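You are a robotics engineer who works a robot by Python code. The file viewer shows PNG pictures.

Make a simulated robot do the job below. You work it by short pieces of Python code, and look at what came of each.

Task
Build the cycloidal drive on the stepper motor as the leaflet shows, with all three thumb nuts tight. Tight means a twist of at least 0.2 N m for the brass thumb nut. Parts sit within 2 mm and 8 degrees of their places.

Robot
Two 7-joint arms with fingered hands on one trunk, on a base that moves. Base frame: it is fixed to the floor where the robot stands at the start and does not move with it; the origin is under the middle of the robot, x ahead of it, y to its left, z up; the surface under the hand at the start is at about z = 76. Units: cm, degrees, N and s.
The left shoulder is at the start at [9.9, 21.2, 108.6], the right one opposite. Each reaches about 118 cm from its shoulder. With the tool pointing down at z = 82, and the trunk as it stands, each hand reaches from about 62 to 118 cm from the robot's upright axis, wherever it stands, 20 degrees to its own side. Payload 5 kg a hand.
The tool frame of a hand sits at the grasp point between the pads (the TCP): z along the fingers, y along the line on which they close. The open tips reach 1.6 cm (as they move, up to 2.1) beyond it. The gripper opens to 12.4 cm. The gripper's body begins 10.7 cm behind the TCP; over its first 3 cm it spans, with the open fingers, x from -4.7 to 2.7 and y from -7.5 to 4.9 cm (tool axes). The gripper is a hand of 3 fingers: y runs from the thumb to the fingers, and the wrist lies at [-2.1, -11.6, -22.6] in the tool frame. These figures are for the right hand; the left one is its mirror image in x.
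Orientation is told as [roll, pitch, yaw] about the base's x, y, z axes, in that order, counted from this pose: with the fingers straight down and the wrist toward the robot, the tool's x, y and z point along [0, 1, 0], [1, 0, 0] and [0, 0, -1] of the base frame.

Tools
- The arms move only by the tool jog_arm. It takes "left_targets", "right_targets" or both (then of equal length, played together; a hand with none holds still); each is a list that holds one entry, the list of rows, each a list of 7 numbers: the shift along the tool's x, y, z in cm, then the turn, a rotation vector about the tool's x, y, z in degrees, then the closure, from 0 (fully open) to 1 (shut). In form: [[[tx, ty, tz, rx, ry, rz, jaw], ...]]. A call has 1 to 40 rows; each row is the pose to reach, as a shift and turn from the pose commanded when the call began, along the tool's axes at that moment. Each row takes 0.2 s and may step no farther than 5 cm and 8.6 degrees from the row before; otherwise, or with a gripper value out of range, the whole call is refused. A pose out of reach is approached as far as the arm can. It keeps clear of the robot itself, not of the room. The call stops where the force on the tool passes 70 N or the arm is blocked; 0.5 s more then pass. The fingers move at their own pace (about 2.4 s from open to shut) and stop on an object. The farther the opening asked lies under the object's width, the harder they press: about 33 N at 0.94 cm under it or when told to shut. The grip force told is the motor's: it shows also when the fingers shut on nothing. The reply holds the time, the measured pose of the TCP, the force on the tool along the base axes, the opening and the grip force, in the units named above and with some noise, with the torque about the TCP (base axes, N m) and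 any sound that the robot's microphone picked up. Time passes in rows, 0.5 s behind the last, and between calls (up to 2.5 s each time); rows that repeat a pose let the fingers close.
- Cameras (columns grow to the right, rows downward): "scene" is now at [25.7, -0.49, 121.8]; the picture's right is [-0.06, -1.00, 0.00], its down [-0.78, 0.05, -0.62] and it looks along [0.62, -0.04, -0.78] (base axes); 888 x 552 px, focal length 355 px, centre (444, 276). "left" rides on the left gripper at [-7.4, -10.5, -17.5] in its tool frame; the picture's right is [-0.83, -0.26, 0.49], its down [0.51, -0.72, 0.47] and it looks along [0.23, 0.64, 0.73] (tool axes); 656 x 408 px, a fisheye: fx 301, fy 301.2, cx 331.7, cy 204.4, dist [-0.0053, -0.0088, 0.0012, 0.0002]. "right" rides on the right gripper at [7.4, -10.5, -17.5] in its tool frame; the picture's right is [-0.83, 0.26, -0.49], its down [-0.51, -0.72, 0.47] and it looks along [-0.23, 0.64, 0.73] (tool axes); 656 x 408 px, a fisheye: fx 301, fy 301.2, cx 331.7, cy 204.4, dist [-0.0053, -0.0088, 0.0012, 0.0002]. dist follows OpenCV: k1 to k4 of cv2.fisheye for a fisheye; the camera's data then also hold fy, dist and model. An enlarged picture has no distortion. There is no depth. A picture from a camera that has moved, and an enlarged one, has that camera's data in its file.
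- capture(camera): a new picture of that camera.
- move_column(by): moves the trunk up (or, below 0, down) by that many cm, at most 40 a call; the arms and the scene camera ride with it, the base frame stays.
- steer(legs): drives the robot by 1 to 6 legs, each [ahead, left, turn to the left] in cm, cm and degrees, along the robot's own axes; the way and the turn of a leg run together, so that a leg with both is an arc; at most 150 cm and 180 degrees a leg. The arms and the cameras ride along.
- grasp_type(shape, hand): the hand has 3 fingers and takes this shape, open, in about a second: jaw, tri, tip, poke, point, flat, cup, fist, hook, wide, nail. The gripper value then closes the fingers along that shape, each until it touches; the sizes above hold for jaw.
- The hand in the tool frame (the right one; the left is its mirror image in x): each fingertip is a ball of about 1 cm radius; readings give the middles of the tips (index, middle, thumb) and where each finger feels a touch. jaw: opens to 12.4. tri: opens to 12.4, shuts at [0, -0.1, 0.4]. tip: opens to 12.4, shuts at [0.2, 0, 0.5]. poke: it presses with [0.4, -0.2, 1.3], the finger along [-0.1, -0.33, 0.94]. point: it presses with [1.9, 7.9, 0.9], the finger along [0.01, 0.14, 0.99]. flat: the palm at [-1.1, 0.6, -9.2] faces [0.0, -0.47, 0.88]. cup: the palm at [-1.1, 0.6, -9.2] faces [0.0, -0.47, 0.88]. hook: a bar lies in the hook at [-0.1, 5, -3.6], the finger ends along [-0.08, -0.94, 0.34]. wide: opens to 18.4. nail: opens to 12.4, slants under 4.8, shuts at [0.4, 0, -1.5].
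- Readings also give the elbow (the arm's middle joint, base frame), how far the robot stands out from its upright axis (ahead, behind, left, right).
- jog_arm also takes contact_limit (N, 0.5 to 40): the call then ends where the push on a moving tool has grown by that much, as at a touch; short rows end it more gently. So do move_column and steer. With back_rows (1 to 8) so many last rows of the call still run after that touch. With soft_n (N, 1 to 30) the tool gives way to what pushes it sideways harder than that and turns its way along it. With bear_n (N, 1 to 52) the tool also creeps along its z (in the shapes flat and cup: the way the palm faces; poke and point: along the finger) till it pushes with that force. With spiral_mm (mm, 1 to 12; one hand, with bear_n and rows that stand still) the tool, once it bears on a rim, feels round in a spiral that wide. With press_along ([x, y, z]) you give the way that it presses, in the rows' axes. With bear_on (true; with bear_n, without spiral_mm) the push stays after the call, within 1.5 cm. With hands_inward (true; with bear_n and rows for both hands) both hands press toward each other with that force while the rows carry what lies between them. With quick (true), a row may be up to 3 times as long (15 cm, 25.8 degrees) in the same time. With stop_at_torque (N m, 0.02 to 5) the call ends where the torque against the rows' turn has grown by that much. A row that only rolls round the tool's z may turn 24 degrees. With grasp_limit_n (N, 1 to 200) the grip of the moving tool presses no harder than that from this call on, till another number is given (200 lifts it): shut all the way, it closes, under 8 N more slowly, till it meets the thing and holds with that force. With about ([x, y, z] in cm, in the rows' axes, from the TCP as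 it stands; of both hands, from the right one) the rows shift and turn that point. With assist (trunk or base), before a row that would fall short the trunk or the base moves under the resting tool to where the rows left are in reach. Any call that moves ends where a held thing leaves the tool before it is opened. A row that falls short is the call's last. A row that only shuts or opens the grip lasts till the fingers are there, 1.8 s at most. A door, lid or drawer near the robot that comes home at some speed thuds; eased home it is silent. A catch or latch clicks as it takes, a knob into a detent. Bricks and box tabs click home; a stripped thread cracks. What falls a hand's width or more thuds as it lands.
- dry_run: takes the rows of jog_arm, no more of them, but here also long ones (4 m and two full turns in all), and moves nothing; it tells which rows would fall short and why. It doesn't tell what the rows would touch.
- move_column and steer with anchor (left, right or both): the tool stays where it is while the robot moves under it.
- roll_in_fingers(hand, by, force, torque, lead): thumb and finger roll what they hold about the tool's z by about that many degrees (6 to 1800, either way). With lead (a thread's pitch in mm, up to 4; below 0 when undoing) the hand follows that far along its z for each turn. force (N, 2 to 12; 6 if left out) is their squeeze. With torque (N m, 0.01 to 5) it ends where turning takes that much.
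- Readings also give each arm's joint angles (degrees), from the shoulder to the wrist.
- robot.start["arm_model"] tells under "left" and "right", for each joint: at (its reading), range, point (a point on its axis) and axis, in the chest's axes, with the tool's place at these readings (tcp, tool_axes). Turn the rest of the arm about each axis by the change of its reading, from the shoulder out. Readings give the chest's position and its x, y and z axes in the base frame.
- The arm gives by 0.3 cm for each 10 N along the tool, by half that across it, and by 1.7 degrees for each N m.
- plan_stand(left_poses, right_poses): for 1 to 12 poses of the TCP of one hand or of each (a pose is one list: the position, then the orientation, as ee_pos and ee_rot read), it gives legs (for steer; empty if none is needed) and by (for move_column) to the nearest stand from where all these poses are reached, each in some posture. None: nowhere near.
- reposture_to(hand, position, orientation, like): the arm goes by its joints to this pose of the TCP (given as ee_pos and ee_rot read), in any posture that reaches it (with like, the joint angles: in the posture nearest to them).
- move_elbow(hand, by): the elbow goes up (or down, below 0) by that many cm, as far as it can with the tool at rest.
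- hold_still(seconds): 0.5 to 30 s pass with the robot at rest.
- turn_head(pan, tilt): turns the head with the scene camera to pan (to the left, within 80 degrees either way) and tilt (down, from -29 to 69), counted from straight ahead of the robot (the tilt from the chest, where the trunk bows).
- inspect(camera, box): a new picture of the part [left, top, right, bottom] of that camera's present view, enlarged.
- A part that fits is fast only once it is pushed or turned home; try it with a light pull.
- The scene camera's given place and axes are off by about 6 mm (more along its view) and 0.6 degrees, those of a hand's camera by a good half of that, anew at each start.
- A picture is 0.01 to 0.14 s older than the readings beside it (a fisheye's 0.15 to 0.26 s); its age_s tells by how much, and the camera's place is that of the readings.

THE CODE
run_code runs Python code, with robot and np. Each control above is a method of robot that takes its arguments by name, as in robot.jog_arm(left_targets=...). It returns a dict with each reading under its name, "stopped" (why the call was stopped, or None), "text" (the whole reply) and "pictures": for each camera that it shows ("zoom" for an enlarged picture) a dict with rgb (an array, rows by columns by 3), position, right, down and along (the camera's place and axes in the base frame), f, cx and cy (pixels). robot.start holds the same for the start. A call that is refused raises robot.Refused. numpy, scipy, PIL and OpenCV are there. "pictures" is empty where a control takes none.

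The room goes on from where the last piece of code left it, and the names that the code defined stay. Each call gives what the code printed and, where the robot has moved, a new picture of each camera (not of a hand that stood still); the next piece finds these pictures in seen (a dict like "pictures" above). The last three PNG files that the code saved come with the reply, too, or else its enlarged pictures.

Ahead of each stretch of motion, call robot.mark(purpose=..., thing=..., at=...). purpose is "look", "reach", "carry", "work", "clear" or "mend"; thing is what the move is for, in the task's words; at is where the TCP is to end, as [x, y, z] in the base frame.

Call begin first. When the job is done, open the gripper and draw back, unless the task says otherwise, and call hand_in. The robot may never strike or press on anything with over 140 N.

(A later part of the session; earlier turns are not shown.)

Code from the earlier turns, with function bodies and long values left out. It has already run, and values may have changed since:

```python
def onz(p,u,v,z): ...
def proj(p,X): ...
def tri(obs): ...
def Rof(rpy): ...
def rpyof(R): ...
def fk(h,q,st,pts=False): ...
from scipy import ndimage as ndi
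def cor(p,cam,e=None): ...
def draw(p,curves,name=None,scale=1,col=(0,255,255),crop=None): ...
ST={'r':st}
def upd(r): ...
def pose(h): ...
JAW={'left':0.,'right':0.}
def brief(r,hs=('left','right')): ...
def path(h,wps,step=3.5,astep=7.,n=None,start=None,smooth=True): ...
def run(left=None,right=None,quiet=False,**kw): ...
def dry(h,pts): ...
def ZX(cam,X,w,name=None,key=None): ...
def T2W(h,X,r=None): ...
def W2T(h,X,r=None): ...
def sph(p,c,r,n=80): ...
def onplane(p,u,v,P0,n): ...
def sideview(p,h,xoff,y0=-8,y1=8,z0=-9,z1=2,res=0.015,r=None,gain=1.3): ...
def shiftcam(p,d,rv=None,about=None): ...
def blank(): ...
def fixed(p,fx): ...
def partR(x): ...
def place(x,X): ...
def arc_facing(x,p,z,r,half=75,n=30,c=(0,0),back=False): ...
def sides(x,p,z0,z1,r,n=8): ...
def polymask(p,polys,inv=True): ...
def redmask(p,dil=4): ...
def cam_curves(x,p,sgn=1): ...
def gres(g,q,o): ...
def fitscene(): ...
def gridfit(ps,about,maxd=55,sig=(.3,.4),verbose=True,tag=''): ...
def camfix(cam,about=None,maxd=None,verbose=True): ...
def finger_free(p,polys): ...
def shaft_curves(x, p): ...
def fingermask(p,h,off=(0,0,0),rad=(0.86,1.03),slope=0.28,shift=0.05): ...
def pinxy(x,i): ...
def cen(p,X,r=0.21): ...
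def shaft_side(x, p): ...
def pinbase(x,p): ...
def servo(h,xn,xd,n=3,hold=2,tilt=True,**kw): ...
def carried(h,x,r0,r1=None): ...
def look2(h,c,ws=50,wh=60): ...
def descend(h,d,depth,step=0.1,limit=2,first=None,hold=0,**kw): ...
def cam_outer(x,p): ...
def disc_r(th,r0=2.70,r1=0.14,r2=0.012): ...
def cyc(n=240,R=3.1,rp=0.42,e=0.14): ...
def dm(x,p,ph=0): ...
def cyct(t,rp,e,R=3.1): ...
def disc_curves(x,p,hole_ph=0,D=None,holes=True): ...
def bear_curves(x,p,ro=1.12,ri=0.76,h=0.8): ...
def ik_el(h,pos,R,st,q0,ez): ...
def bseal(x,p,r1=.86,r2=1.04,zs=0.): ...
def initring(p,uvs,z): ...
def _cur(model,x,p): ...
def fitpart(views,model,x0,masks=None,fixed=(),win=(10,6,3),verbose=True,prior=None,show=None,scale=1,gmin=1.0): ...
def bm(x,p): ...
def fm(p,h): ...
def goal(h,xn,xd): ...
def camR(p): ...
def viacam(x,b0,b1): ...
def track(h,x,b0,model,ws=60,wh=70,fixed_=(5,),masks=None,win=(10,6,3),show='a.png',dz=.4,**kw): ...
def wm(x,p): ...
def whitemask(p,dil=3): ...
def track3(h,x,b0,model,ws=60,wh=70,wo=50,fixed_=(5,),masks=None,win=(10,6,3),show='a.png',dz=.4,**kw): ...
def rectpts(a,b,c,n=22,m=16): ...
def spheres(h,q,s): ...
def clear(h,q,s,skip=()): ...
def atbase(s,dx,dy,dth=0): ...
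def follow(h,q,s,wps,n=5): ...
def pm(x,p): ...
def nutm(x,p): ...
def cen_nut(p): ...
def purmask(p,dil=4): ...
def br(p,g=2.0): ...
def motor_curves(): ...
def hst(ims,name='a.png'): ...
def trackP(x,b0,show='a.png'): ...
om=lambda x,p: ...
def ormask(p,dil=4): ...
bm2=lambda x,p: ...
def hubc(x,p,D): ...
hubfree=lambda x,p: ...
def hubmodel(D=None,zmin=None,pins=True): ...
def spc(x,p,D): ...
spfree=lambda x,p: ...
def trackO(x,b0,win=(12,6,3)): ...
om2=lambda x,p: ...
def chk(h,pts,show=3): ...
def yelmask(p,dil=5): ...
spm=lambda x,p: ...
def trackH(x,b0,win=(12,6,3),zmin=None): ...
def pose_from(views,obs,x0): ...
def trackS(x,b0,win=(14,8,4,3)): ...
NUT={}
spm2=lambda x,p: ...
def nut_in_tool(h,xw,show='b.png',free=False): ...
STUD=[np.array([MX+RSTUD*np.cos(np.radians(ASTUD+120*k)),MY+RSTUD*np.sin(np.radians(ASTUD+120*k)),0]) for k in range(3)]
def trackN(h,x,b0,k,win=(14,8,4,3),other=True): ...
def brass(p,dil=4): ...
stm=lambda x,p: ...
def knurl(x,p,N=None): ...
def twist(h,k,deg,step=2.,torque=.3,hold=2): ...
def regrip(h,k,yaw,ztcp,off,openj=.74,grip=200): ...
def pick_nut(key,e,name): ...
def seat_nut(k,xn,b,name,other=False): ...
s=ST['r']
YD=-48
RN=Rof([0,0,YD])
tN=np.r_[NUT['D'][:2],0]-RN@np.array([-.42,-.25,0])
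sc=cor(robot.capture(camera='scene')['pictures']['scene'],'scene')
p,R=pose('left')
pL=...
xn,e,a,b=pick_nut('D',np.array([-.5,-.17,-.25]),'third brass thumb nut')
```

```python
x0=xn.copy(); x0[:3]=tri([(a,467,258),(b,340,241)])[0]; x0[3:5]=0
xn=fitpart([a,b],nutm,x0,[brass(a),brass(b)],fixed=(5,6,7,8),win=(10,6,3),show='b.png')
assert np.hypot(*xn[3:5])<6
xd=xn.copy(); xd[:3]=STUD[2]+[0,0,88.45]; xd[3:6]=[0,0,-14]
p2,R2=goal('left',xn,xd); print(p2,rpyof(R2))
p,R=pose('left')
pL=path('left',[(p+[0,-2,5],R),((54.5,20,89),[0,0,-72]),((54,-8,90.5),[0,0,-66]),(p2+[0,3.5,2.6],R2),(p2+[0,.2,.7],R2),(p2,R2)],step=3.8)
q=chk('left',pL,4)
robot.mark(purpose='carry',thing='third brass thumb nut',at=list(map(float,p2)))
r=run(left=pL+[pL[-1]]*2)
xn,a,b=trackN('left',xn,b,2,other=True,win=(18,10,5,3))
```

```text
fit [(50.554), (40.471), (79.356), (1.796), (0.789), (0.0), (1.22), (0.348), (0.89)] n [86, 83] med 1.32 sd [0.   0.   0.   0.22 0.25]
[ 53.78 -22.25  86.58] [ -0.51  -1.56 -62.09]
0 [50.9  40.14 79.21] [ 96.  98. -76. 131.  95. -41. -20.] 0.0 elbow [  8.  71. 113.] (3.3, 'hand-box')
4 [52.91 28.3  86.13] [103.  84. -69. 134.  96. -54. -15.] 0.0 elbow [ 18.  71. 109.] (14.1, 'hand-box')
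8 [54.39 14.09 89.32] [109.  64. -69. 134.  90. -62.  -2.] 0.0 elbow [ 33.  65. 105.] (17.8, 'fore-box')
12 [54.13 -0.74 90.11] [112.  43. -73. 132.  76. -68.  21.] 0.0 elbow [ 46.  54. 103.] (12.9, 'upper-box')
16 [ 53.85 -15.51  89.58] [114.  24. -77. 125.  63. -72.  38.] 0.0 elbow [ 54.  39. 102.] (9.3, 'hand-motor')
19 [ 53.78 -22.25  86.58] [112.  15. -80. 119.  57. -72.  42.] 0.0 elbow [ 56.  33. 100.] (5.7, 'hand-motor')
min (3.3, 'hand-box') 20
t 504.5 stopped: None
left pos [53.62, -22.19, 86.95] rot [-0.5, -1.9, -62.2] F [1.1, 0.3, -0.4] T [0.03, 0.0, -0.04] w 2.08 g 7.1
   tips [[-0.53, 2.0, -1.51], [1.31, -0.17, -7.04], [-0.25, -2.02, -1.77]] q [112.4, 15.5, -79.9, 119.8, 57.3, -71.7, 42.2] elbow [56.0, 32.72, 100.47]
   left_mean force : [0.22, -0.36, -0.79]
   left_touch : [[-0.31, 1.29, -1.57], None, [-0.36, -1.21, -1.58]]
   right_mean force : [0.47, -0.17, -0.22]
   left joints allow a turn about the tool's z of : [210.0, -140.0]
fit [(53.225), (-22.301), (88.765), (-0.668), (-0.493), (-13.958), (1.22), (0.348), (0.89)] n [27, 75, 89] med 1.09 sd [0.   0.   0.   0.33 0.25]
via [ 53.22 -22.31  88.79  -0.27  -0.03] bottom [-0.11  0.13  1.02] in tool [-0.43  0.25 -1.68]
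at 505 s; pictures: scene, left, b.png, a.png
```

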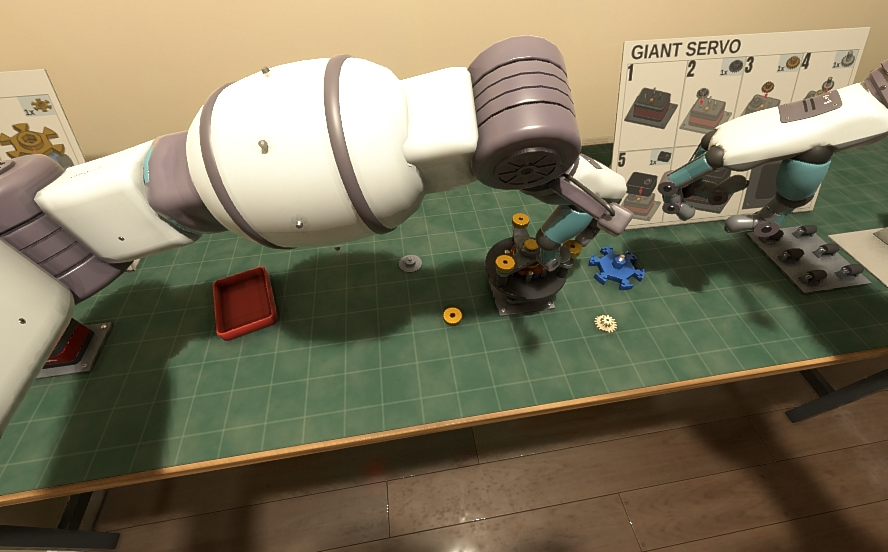

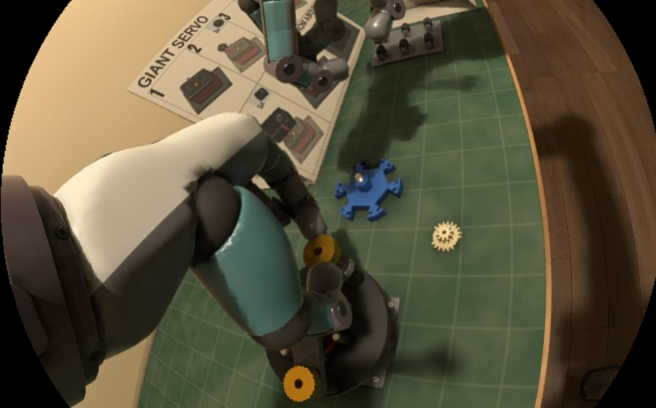

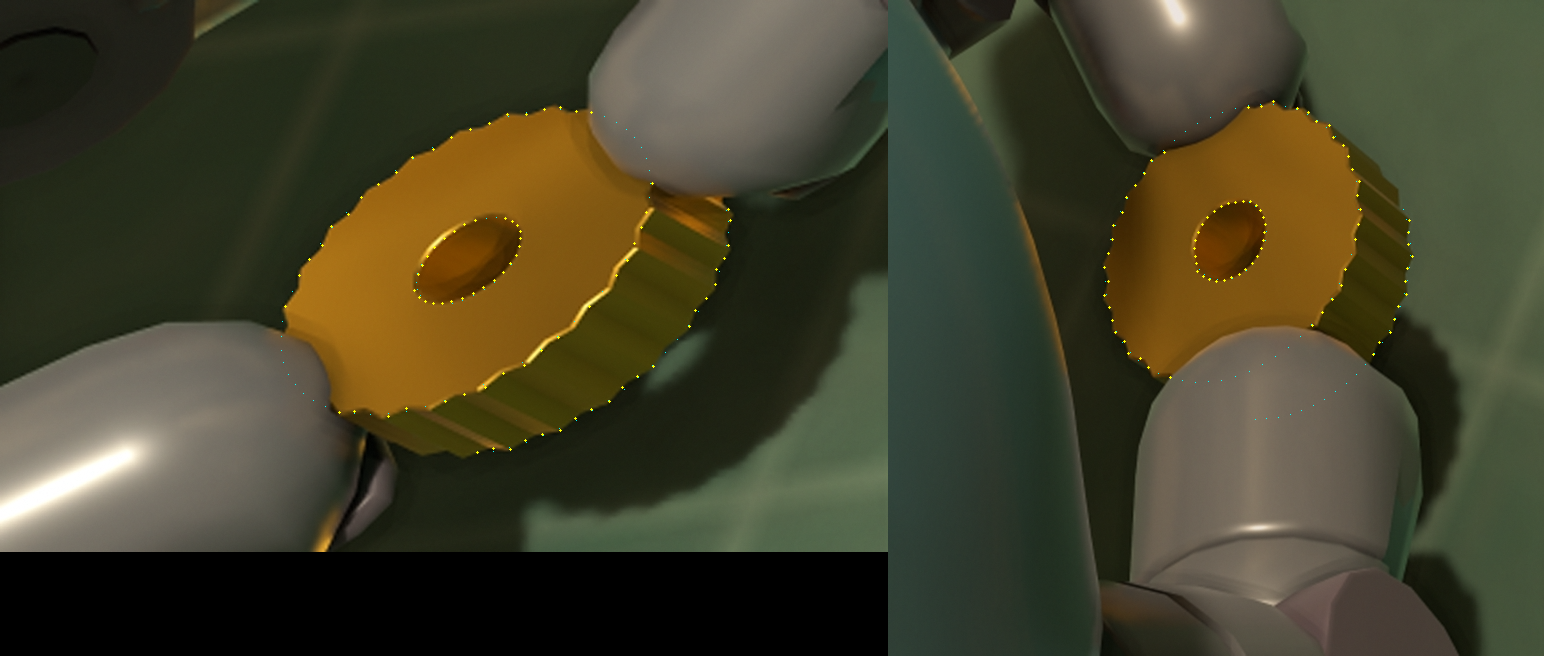

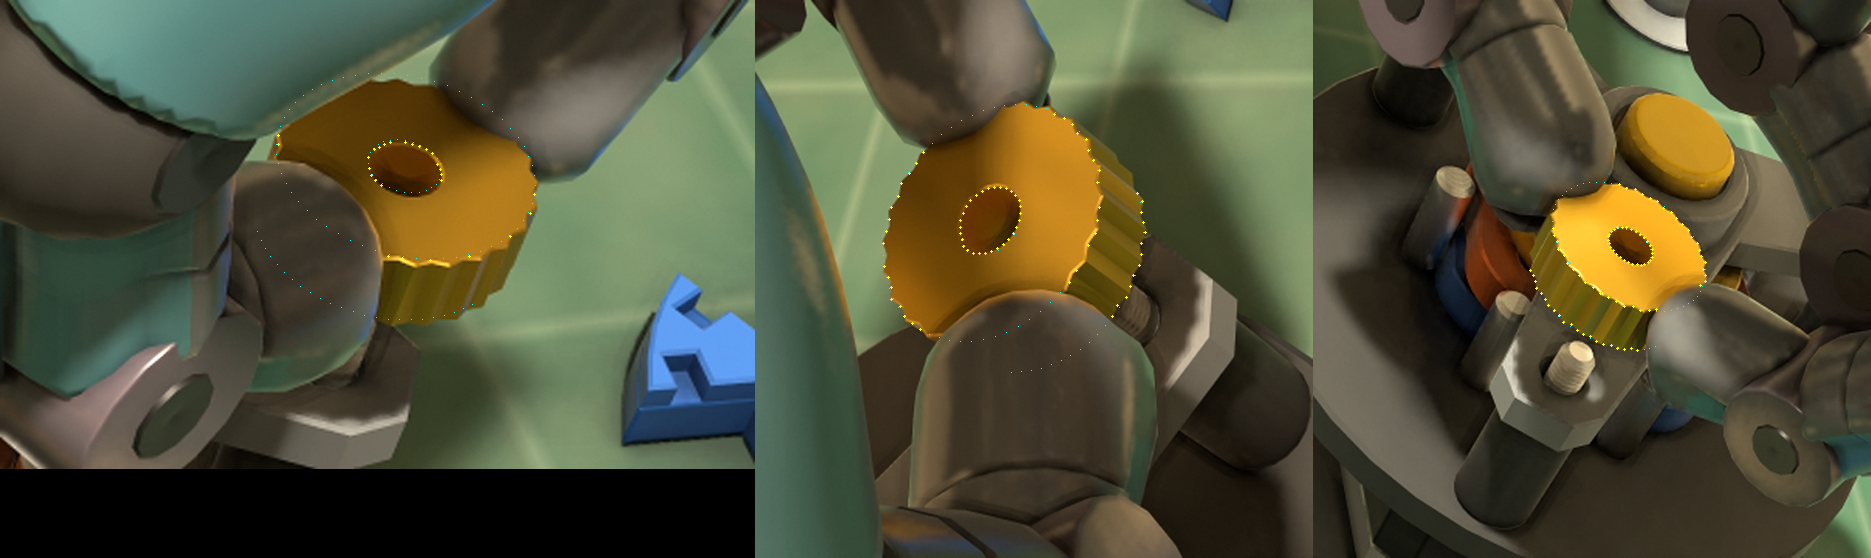

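```python
xn,b=seat_nut(2,xn,b,'third brass thumb nut',other=True)
```

```text
fit [(53.376), (-22.459), (87.948), (-0.271), (-0.196), (-13.965), (1.22), (0.348), (0.89)] n [52, 73, 89] med 1.0 sd [0.   0.   0.   0.37 0.23]
via [ 53.37 -22.46  87.95  -0.7   -0.5 ] bottom [ 0.03 -0.02  0.21] in tool [-0.2   0.04 -1.36]
t 507.3 stopped: stopped in row 7 (left hand): the force on the tool changed by as much as was asked; the commanded pose now lies on the row's line, as far along as the tool got
left pos [53.7, -22.27, 85.73] rot [-0.6, -2.0, -62.1] F [0.3, 0.1, -2.0] T [0.01, -0.02, -0.02] w 2.08 g 7.4
   tips [[-0.53, 2.0, -1.51], [1.31, -0.17, -7.04], [-0.25, -2.02, -1.77]] q [111.4, 15.6, -80.6, 119.5, 56.0, -71.1, 41.9] elbow [55.26, 33.06, 100.02]
   left_touch : [[-0.45, 1.32, -1.43], None, [-0.4, -1.19, -1.65]]
   left joints allow a turn about the tool's z of : [200.0, -120.0]
   stopped in row 7 (left hand) : the force on the tool changed by as much as was asked; the commanded pose now lies on the row's line, as far along as the tool got
fit [(53.354), (-22.444), (87.434), (0.452), (-0.319), (-13.984), (1.22), (0.348), (0.89)] n [53, 75, 89] med 1.01 sd [0.   0.   0.   0.36 0.25]
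via [ 53.39 -22.44  87.47  -0.26  -0.23] bottom [ 0.01  0.02 -0.31] in tool [-0.44  0.36 -1.54]
at 507 s; pictures: scene, left, a.png
```

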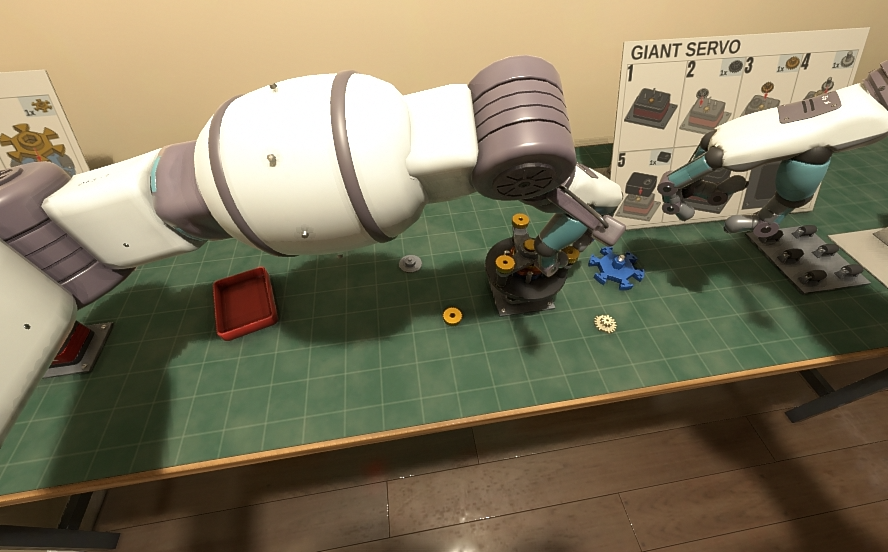

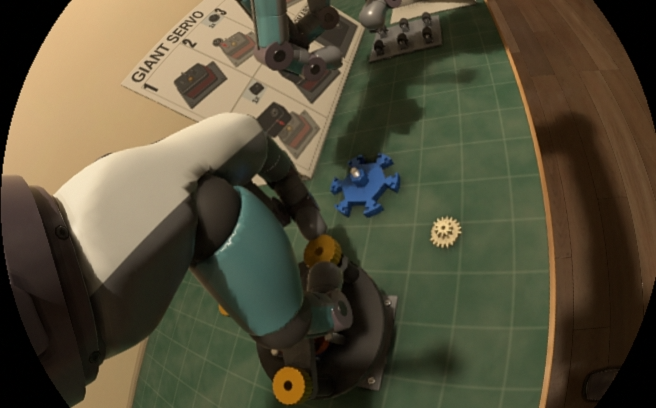

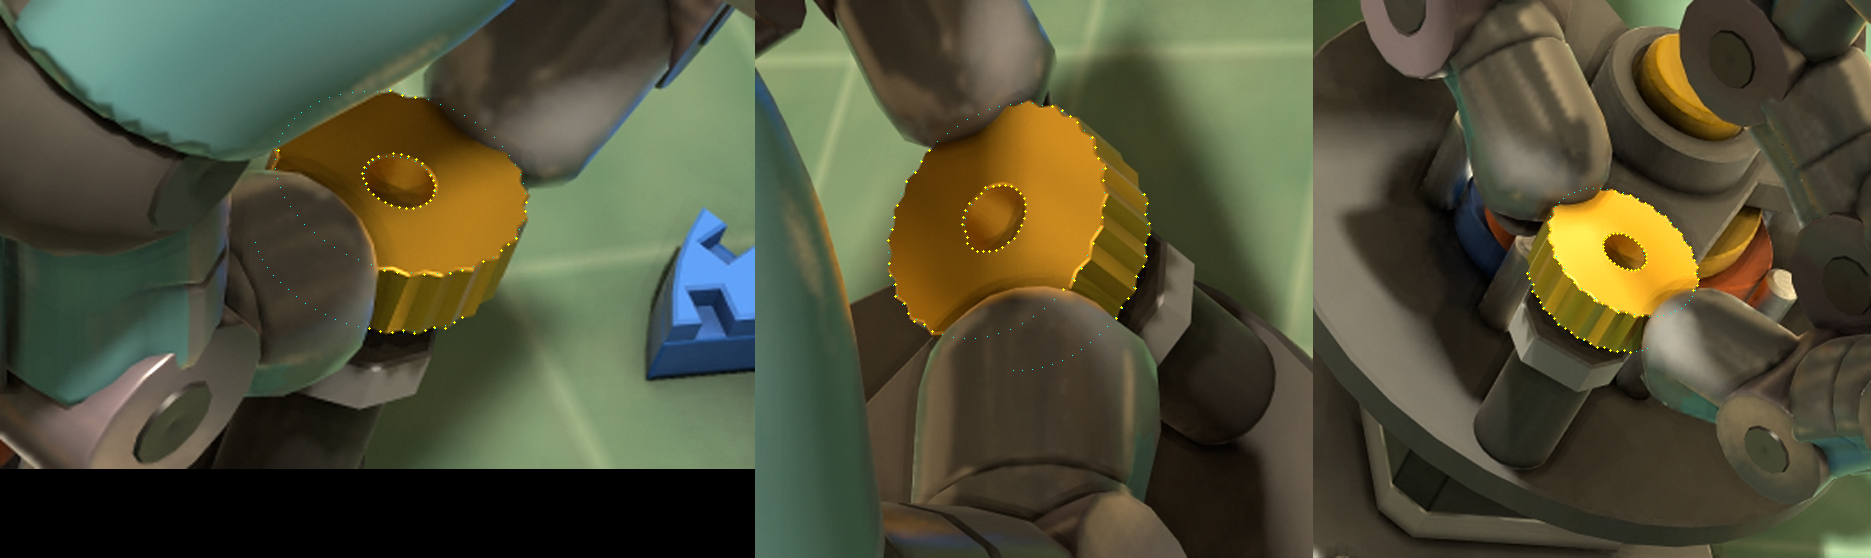

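```python
robot.mark(purpose='work',thing='third brass thumb nut',at=list(map(float,pose('left')[0]-[0,0,.45])))
r=upd(robot.roll_in_fingers(hand='left',by=960,lead=1.6,force=7,torque=0.1)); brief(r,['left'])
JAW['left']=1-r['left_width']/12.4
x0=xn.copy(); x0[2]=87.08
xn,a,b=trackN('left',x0,None,2,win=(14,8,3),other=True)
```

```text
t 566.6 stopped: None
left pos [53.9, -22.4, 85.4] rot [-0.7, -2.0, -62.1] F [-0.3, 0.1, 0.2] T [-0.01, 0.0, -0.03] w 2.87 g 0.1
   tips [[-0.75, 2.52, -1.45], [1.37, -0.29, -6.28], [-0.11, -2.37, -1.68]] q [111.0, 15.6, -80.7, 119.4, 55.7, -70.9, 41.8] elbow [55.76, 33.04, 99.37]
   fingers rolled : 958.0
   strokes : 30
fit [(53.357), (-22.447), (87.035), (0.635), (-0.323), (-13.984), (1.22), (0.348), (0.89)] n [74, 88, 102] med 1.05 sd [0.   0.   0.   0.23 0.19]
via [ 53.35 -22.44  87.08   0.45  -0.32] bottom [ 0.02  0.02 -0.7 ] in tool [-0.52  0.19 -1.47]
at 567 s; pictures: scene, left, a.png
```

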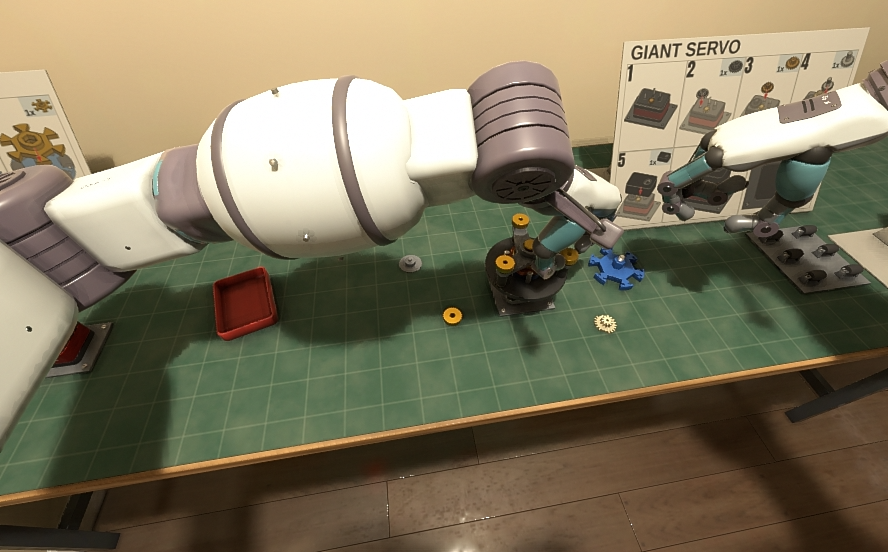

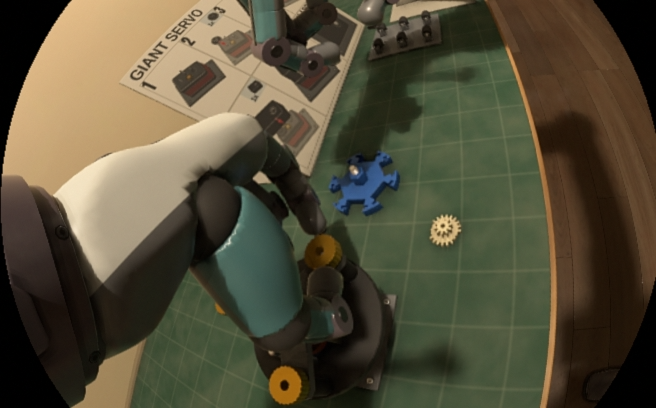

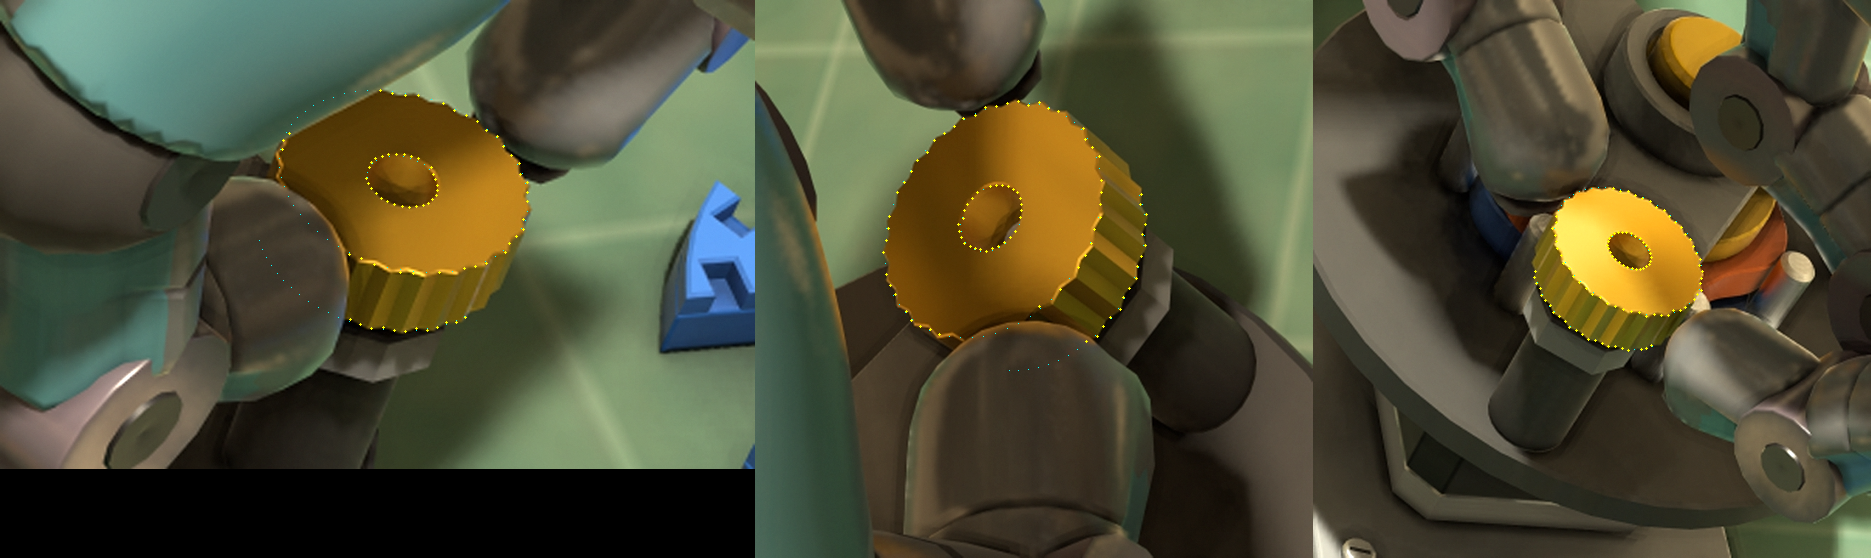

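```python
p,R=pose('left'); R0n=Rof([0,0,-55]); t0=STUD[0]+[0,0,90.3]
robot.mark(purpose='reach',thing='first brass thumb nut',at=list(map(float,t0)))
pL=[(p+[0,0,.1],R,.74),(p+[0,0,1],R,.72)]; JAW['left']=.72
pL+=path('left',[(p+[.5,.3,3.8],R,.7),(t0,R0n,.66)],step=3,start=(pL[-1][0],R))
r=run(left=pL,quiet=True)
r=upd(robot.grasp_type(shape='tri',hand='left')); JAW['left']=0; brief(r,['left'])
p,R=pose('left')
r=run(left=[(p,R,.68),(p,R,.68),(p,R,.68)])
fs=camfix('scene',verbose=False); fx=camfix('right',verbose=False); fl=camfix('left',verbose=False); c=T2W('left',[0,0,1])
vs=[fixed(ZX('scene',c,100),fs),fixed(ZX('left',c,150),fl),fixed(ZX('right',c,110),fx)]
t=np.array(r['left_fingertips'])
hst([draw(br(v,1.5),[sph(v,T2W('left',t[i])+fl[0][:3],rr,150) for i,rr in enumerate((.86,.86,1.03))],scale=.85) for v in vs])
```

```text
t 569.5 stopped: None
left pos [61.14, -18.44, 90.21] rot [0.2, 0.0, -55.3] F [0.3, 0.0, -0.2] T [0.0, 0.01, -0.01] w 11.49 g 0.0
   tips [[-1.06, 6.72, 0.49], [1.35, 6.45, 0.56], [-0.27, -7.12, 0.29]] q [115.2, 18.8, -76.6, 114.2, 62.1, -74.0, 39.2] elbow [55.58, 35.33, 103.19]
t 572.1 stopped: None
left pos [61.14, -18.44, 90.21] rot [0.2, 0.0, -55.2] F [-0.4, -0.4, 0.0] T [0.04, 0.0, -0.04] w 3.93 g 0.1
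   tips [[-1.25, 2.99, 0.53], [1.21, 2.86, 0.49], [0.09, -3.06, 0.37]] q [115.2, 18.8, -76.6, 114.2, 62.1, -74.0, 39.3] elbow [55.58, 35.33, 103.19]
   left_mean force : [-0.01, -0.02, -0.08]
   right_mean force : [0.08, 0.0, -0.13]
   left joints allow a turn about the tool's z of : [200.0, -160.0]
at 572 s; pictures: scene, left, a.png
```

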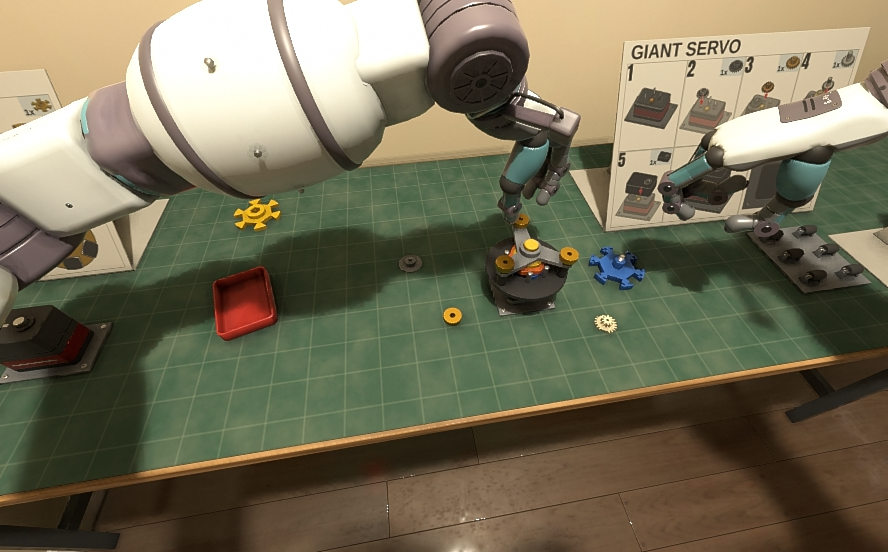

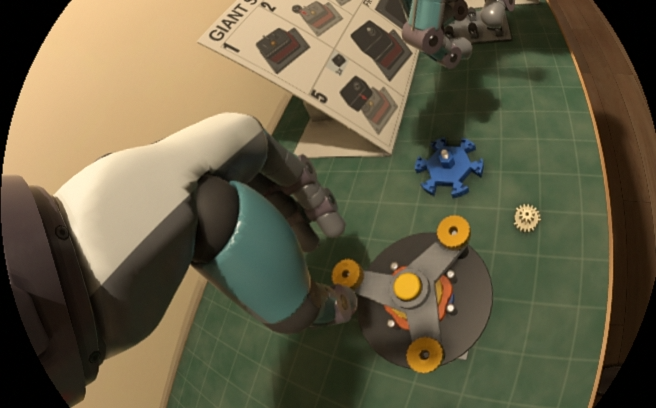

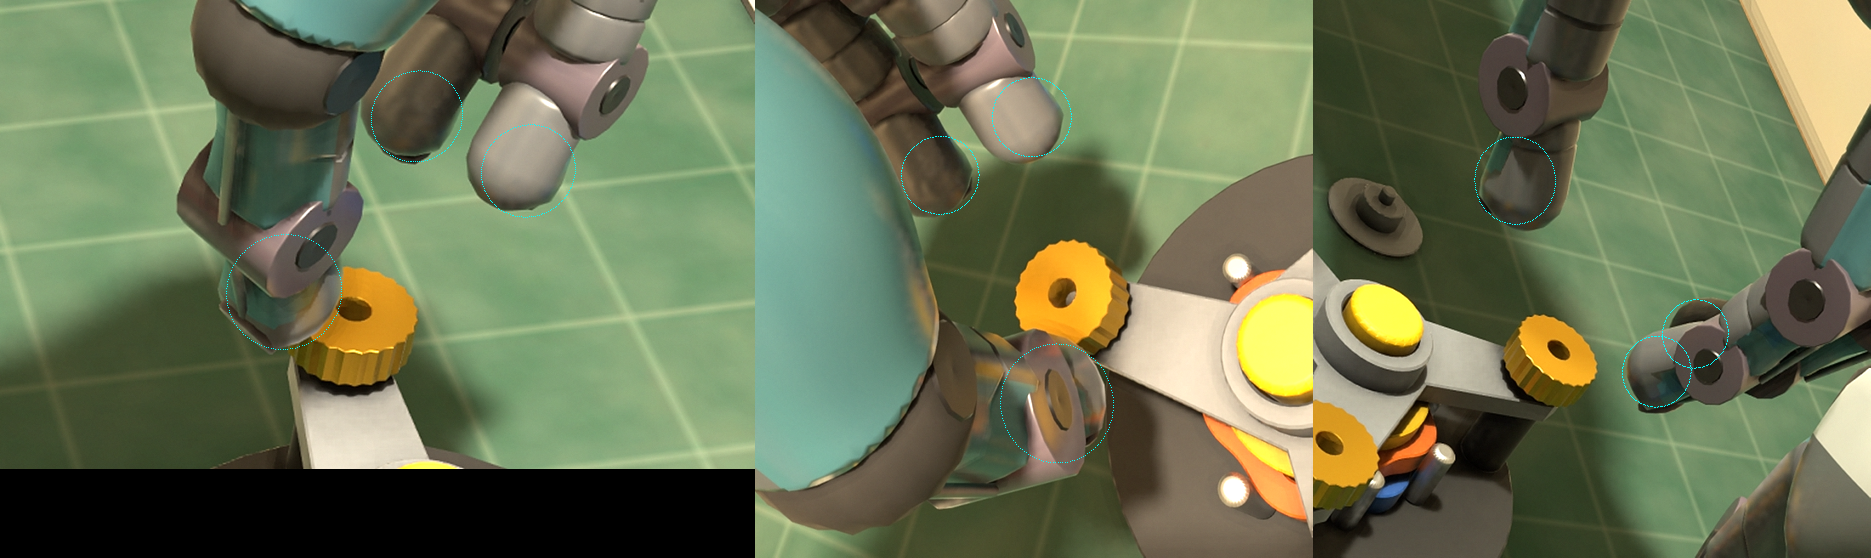

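```python
def nutfit(k,h='left',show='a.png',x0=None):
    c=STUD[k]+[0,0,86.6]; fs=camfix('scene',verbose=False); fx=camfix('right',verbose=False); fl=camfix('left',verbose=False)
    vs=[fixed(ZX('scene',c,60),fs),fixed(ZX('left',c,90),fl),fixed(ZX('right',c,60),fx)]
    x=np.r_[STUD[k]+[0,0,87.025],0,0,0,1.22,.348,.89]
    x=fitpart([br(v,1.3) for v in vs],nutm,x,[brass(v) for v in vs],fixed=(3,4,5,6,7,8),win=(6,3),show=show,scale=.85)
    print('in tool',W2T(h,x[:3]-fl[0][:3]).round(2),'raw',W2T(h,x[:3]).round(2),'knurl',[knurl2(x,v) for v in vs]); return x,vs
def knurl2(x,p,N=24):
    t=np.radians(np.arange(0,360,1.)); rr=np.linspace(1.13,1.31,19)
    im=p['rgb'].astype(float); g=im[...,0]-im[...,2]; d=p['position']-x[:3]; az=np.arctan2(d[1],d[0])
    def samp(rr):
        X=np.stack([x[0]+rr[:,None]*np.cos(t),x[1]+rr[:,None]*np.sin(t),x[2]-.02+0*rr[:,None]*t],-1).reshape(-1,3); uv=proj(p,X)-.5
        return uv
    uv=samp(rr); s=ndi.map_coordinates(g,[uv[:,1],uv[:,0]],order=1).reshape(len(rr),-1).mean(0)
    ui=samp(np.array([1.08])); vis=ndi.map_coordinates(brass(p,1).astype(float),[ui[:,1],ui[:,0]],order=1)>.9
    w=ndi.gaussian_filter1d(ndi.minimum_filter1d(vis.astype(float),15,mode='wrap'),3,mode='wrap')*np.clip(-np.cos(t-az)+.1,0,.5)
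    s=s-ndi.uniform_filter1d(s,15,mode='wrap'); z=(s*w*np.exp(1j*N*t)).sum()
    return (round(float(np.degrees(np.angle(z))/N),1),int(abs(z)))
p,R=pose('left'); tg=STUD[0]-R@np.array([0,.2,0]); tg[2]=87.3
robot.mark(purpose='reach',thing='first brass thumb nut',at=list(map(float,tg)))
d=(tg-p)*[.8,.8,1]
r=run(left=[(p+d*[1,1,f],R,.68) for f in (.15,.32,.48,.64,.8,.92,1,1)],contact_limit=2)
x,vs=nutfit(0)
```

```text
t 573.8 stopped: None
left pos [61.44, -18.18, 87.4] rot [0.3, -0.1, -55.2] F [-0.9, -1.0, -0.1] T [0.02, -0.01, 0.0] w 3.9 g 0.2
   tips [[-1.19, 2.9, 0.54], [1.21, 2.86, 0.49], [0.09, -3.06, 0.37]] q [113.8, 19.4, -78.5, 114.3, 59.9, -72.2, 39.3] elbow [55.49, 36.25, 101.39]
   left joints allow a turn about the tool's z of : [200.0, -130.0]
fit [(61.412), (-18.412), (87.023), (0.0), (0.0), (0.0), (1.22), (0.348), (0.89)] n [87, 110, 114] med 0.83 sd [0. 0. 0.]
in tool [-0.15  0.49  0.5 ] raw [-0.16  0.17  0.38] knurl [(1.7, 398), (1.7, 630), (2.0, 479)]
at 574 s; pictures: scene, left, a.png
```

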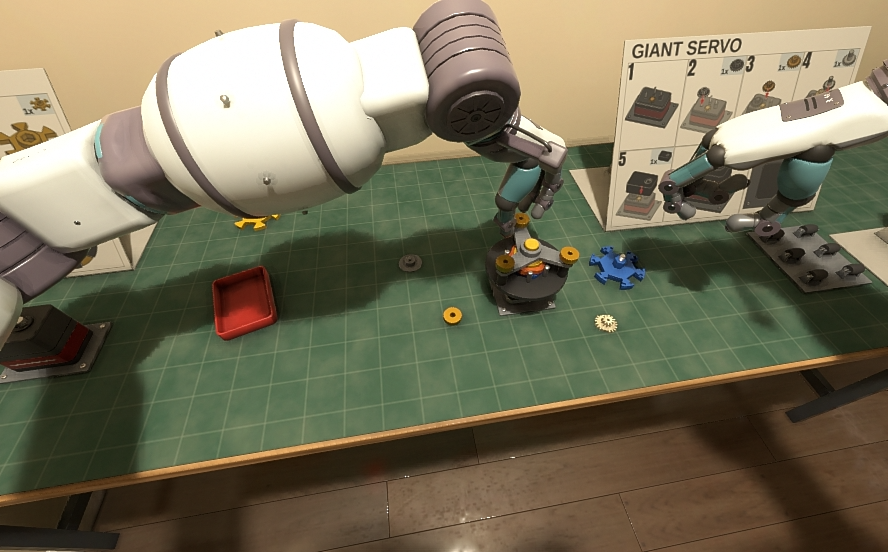

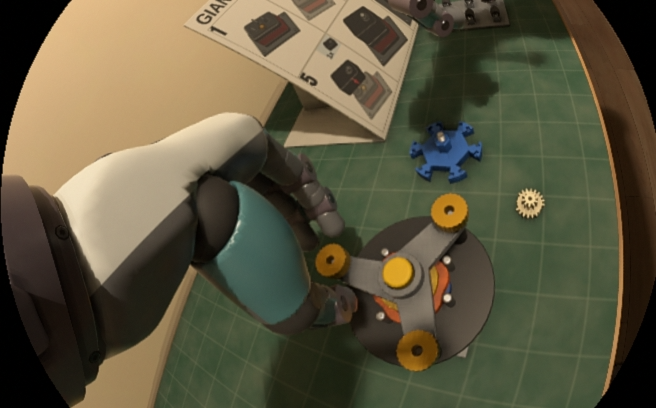

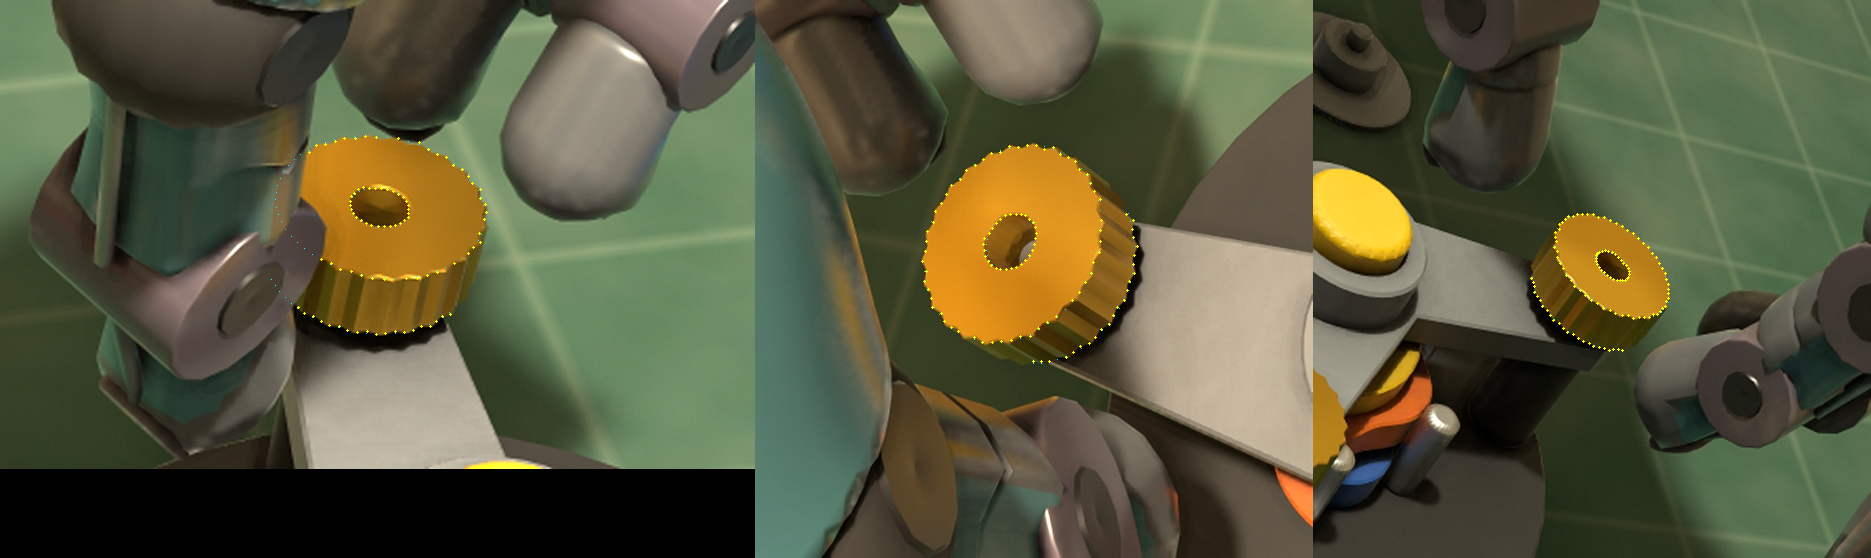

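```python
p,R=pose('left'); p=p+R@np.array([-.06,0,.25])
r=run(left=[(p,R,.72)]+[(p,R,1)]*6,grasp_limit_n=200)
x,vs=nutfit(0)
```

```text
t 576.5 stopped: None
left pos [61.24, -18.2, 86.97] rot [0.2, -0.1, -55.2] F [-0.5, 0.6, -0.1] T [-0.04, -0.02, 0.02] w 1.82 g 22.9
   tips [[-1.1, 1.82, 0.42], [1.19, 1.69, 0.33], [-0.11, -1.66, 0.31]] q [113.5, 19.5, -78.6, 114.4, 59.5, -72.0, 39.5] elbow [55.38, 36.21, 101.27]
   left_mean force : [-0.32, 1.0, 0.03]
   left_touch : [[-0.76, 1.3, 0.4], [0.7, 1.26, 0.45], [-0.03, -0.89, 0.31]]
   right_mean force : [0.15, -0.03, 0.27]
   left joints allow a turn about the tool's z of : [200.0, -130.0]
fit [(61.414), (-18.411), (87.022), (0.0), (0.0), (0.0), (1.22), (0.348), (0.89)] n [42, 72, 79] med 0.83 sd [0.01 0.   0.01]
in tool [0.16 0.4  0.03] raw [ 0.02  0.27 -0.05] knurl [(1.5, 93), (1.3, 214), (2.1, 222)]
at 577 s; pictures: scene, left, a.png
```

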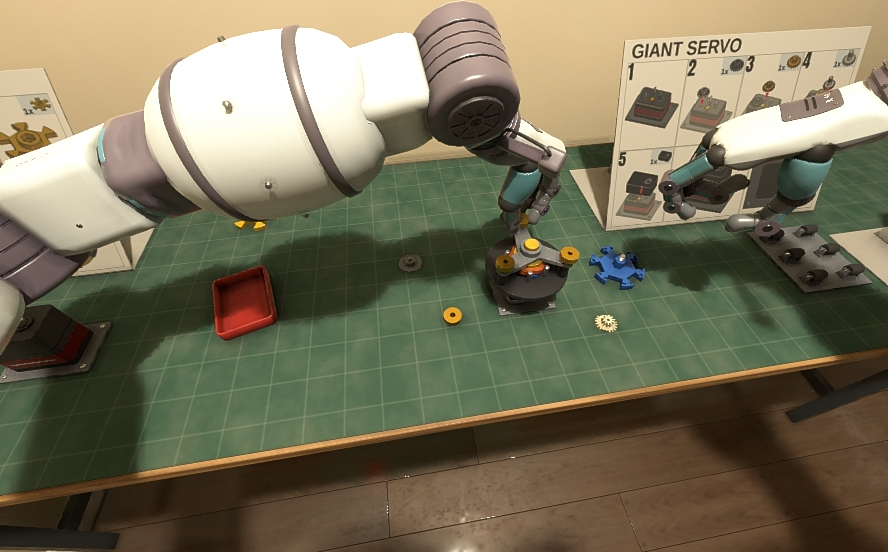

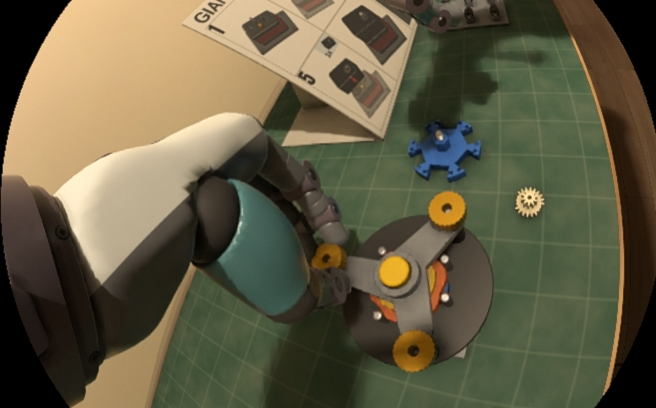

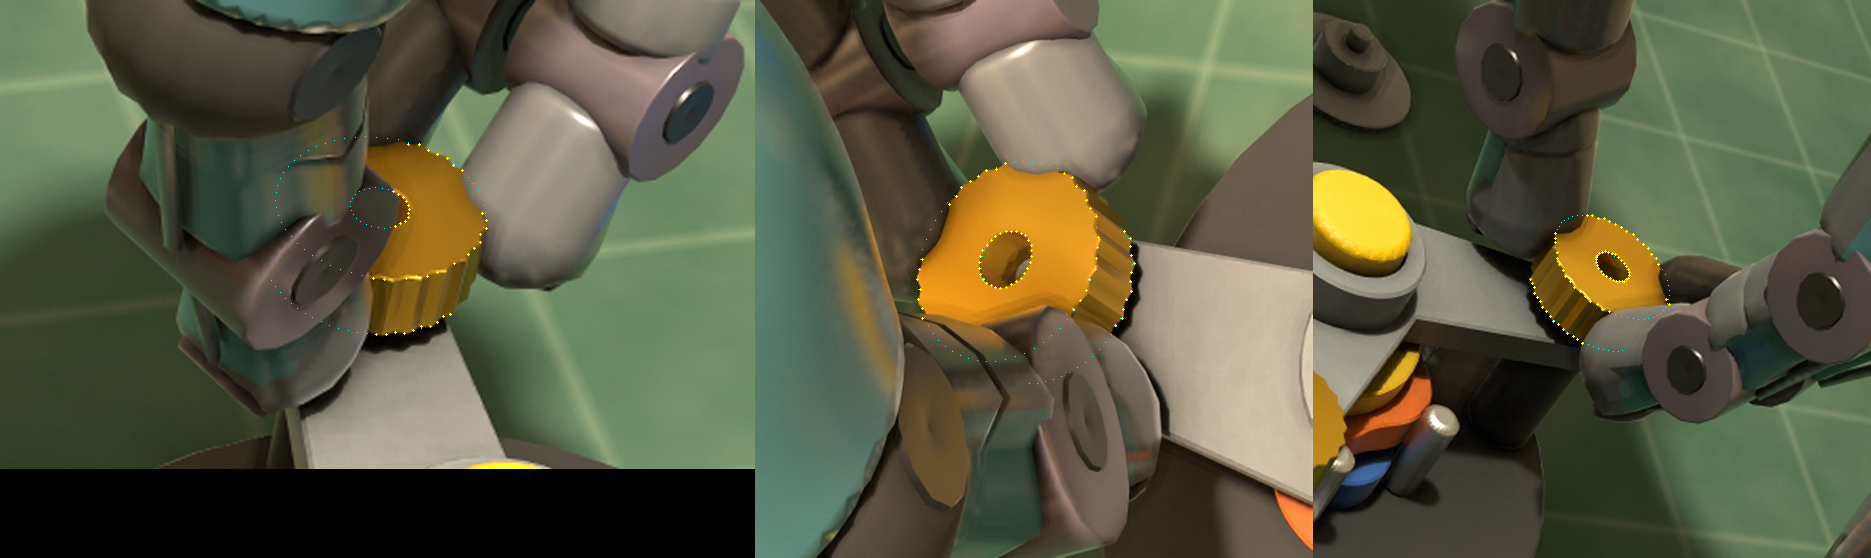

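```python
def twist3(k,deg,step=3.,torque=.3,h='left',c=(0,.28,.4),hold=0):
    rws=[[0,0,0,0,0,float(a_),1] for a_ in np.arange(step,deg+1e-6,step)]; rws+=[rws[-1]]*hold
    r=upd(robot.jog_arm(**{h+'_targets':[rws]},about=list(map(float,c)),stop_at_torque=torque)); brief(r,[h])
    F=np.array(r[h+'_contact_force']); T=np.array(r[h+'_ft_torque']); arm=(STUD[k]+[0,0,86.8]-pose(h)[0])/100
    print('torque about stud',(T-np.cross(arm,F))[2].round(3)); return r
robot.mark(purpose='work',thing='first brass thumb nut',at=list(map(float,pose('left')[0])))
r=twist3(0,39)
x,vs=nutfit(0)
```

```text
t 580.2 stopped: None
left pos [61.63, -18.13, 87.05] rot [0.1, -0.3, -93.4] F [0.7, 5.1, -1.4] T [0.0, 0.07, 0.2] w 1.53 g 33.2
   tips [[-1.26, 1.84, 0.44], [1.23, 1.4, 0.32], [-0.17, -1.59, 0.34]] q [112.5, 19.1, -76.2, 103.9, 87.4, -65.6, -11.8] elbow [55.04, 35.62, 101.08]
   left_touch : [[-0.83, 1.26, 0.58], [0.76, 1.12, 0.27], [-0.16, -0.88, 0.24]]
   left joints allow a turn about the tool's z of : [160.0, -170.0]
torque about stud 0.209
fit [(61.414), (-18.415), (87.017), (0.0), (0.0), (0.0), (1.22), (0.348), (0.89)] n [81, 66, 28] med 0.88 sd [0.   0.   0.01]
in tool [-0.13  0.56  0.19] raw [-0.2   0.3   0.03] knurl [(4.7, 302), (5.5, 144), (3.5, 39)]
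at 580 s; pictures: scene, left, a.png
```

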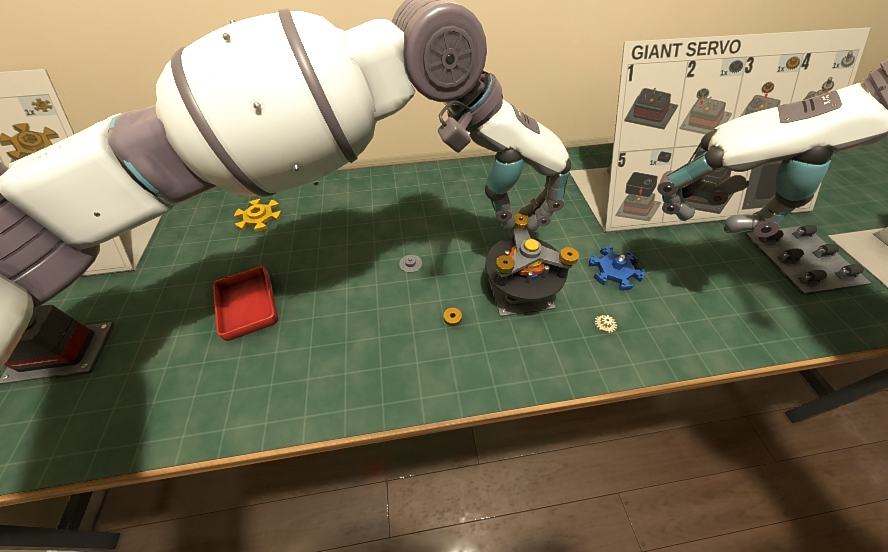

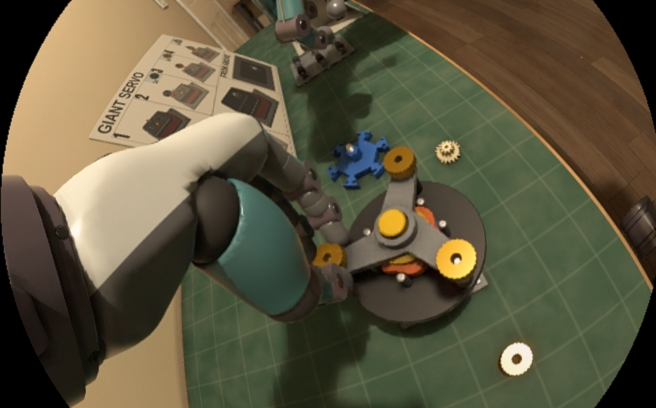

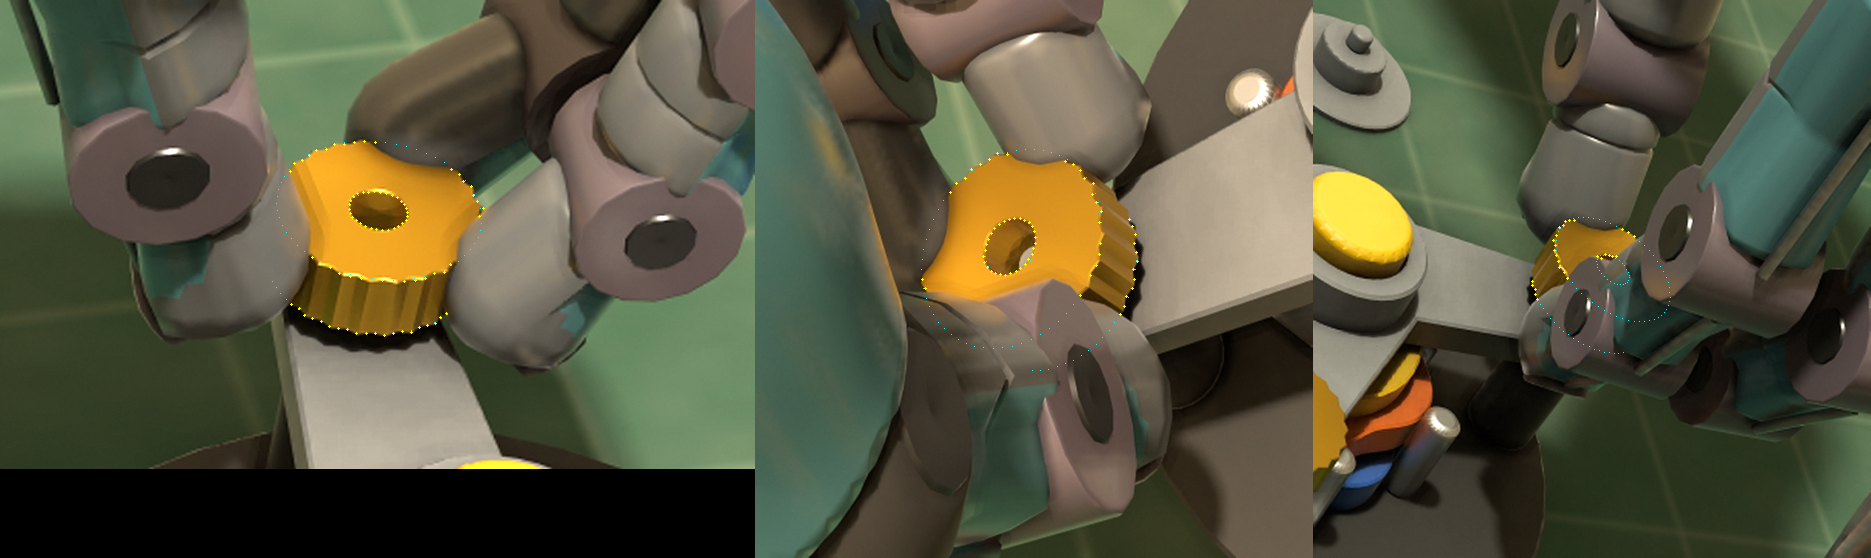

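```python
def tq(k,r,h='left'):
    F=np.array(r[h+'_contact_force']); T=np.array(r[h+'_ft_torque']); arm=(STUD[k]+[0,0,86.8]-np.array(r[h+'_ee_pos']))/100
    return round(float((T-np.cross(arm,F))[2]),3)
out=[]
for i in range(4):
    r=upd(robot.hold_still(seconds=.5)); out.append((r['time'],tq(0,r),r['left_contact_force'],r['left_gripper_force']))
for o in out: print(o)
print([k for k in r if 'mean' in k])
c=robot.capture(camera='scene'); print([k for k in c.keys()][:12]); blank()
```

```text
(580.7, 0.231, [0.1, 5.8, -0.3], 33.1)
(581.2, -0.001, [5.5, -10.6, 3.8], 32.9)
(581.7, 0.081, [6.4, -10.2, 4.9], 33.2)
(582.2, 0.101, [5.6, -9.7, 5.7], 32.5)
['left_mean force', 'right_mean force']
['stopped', 'text', 'taken', 'pictures']
at 582 s; pictures: scene, left, z.png
```

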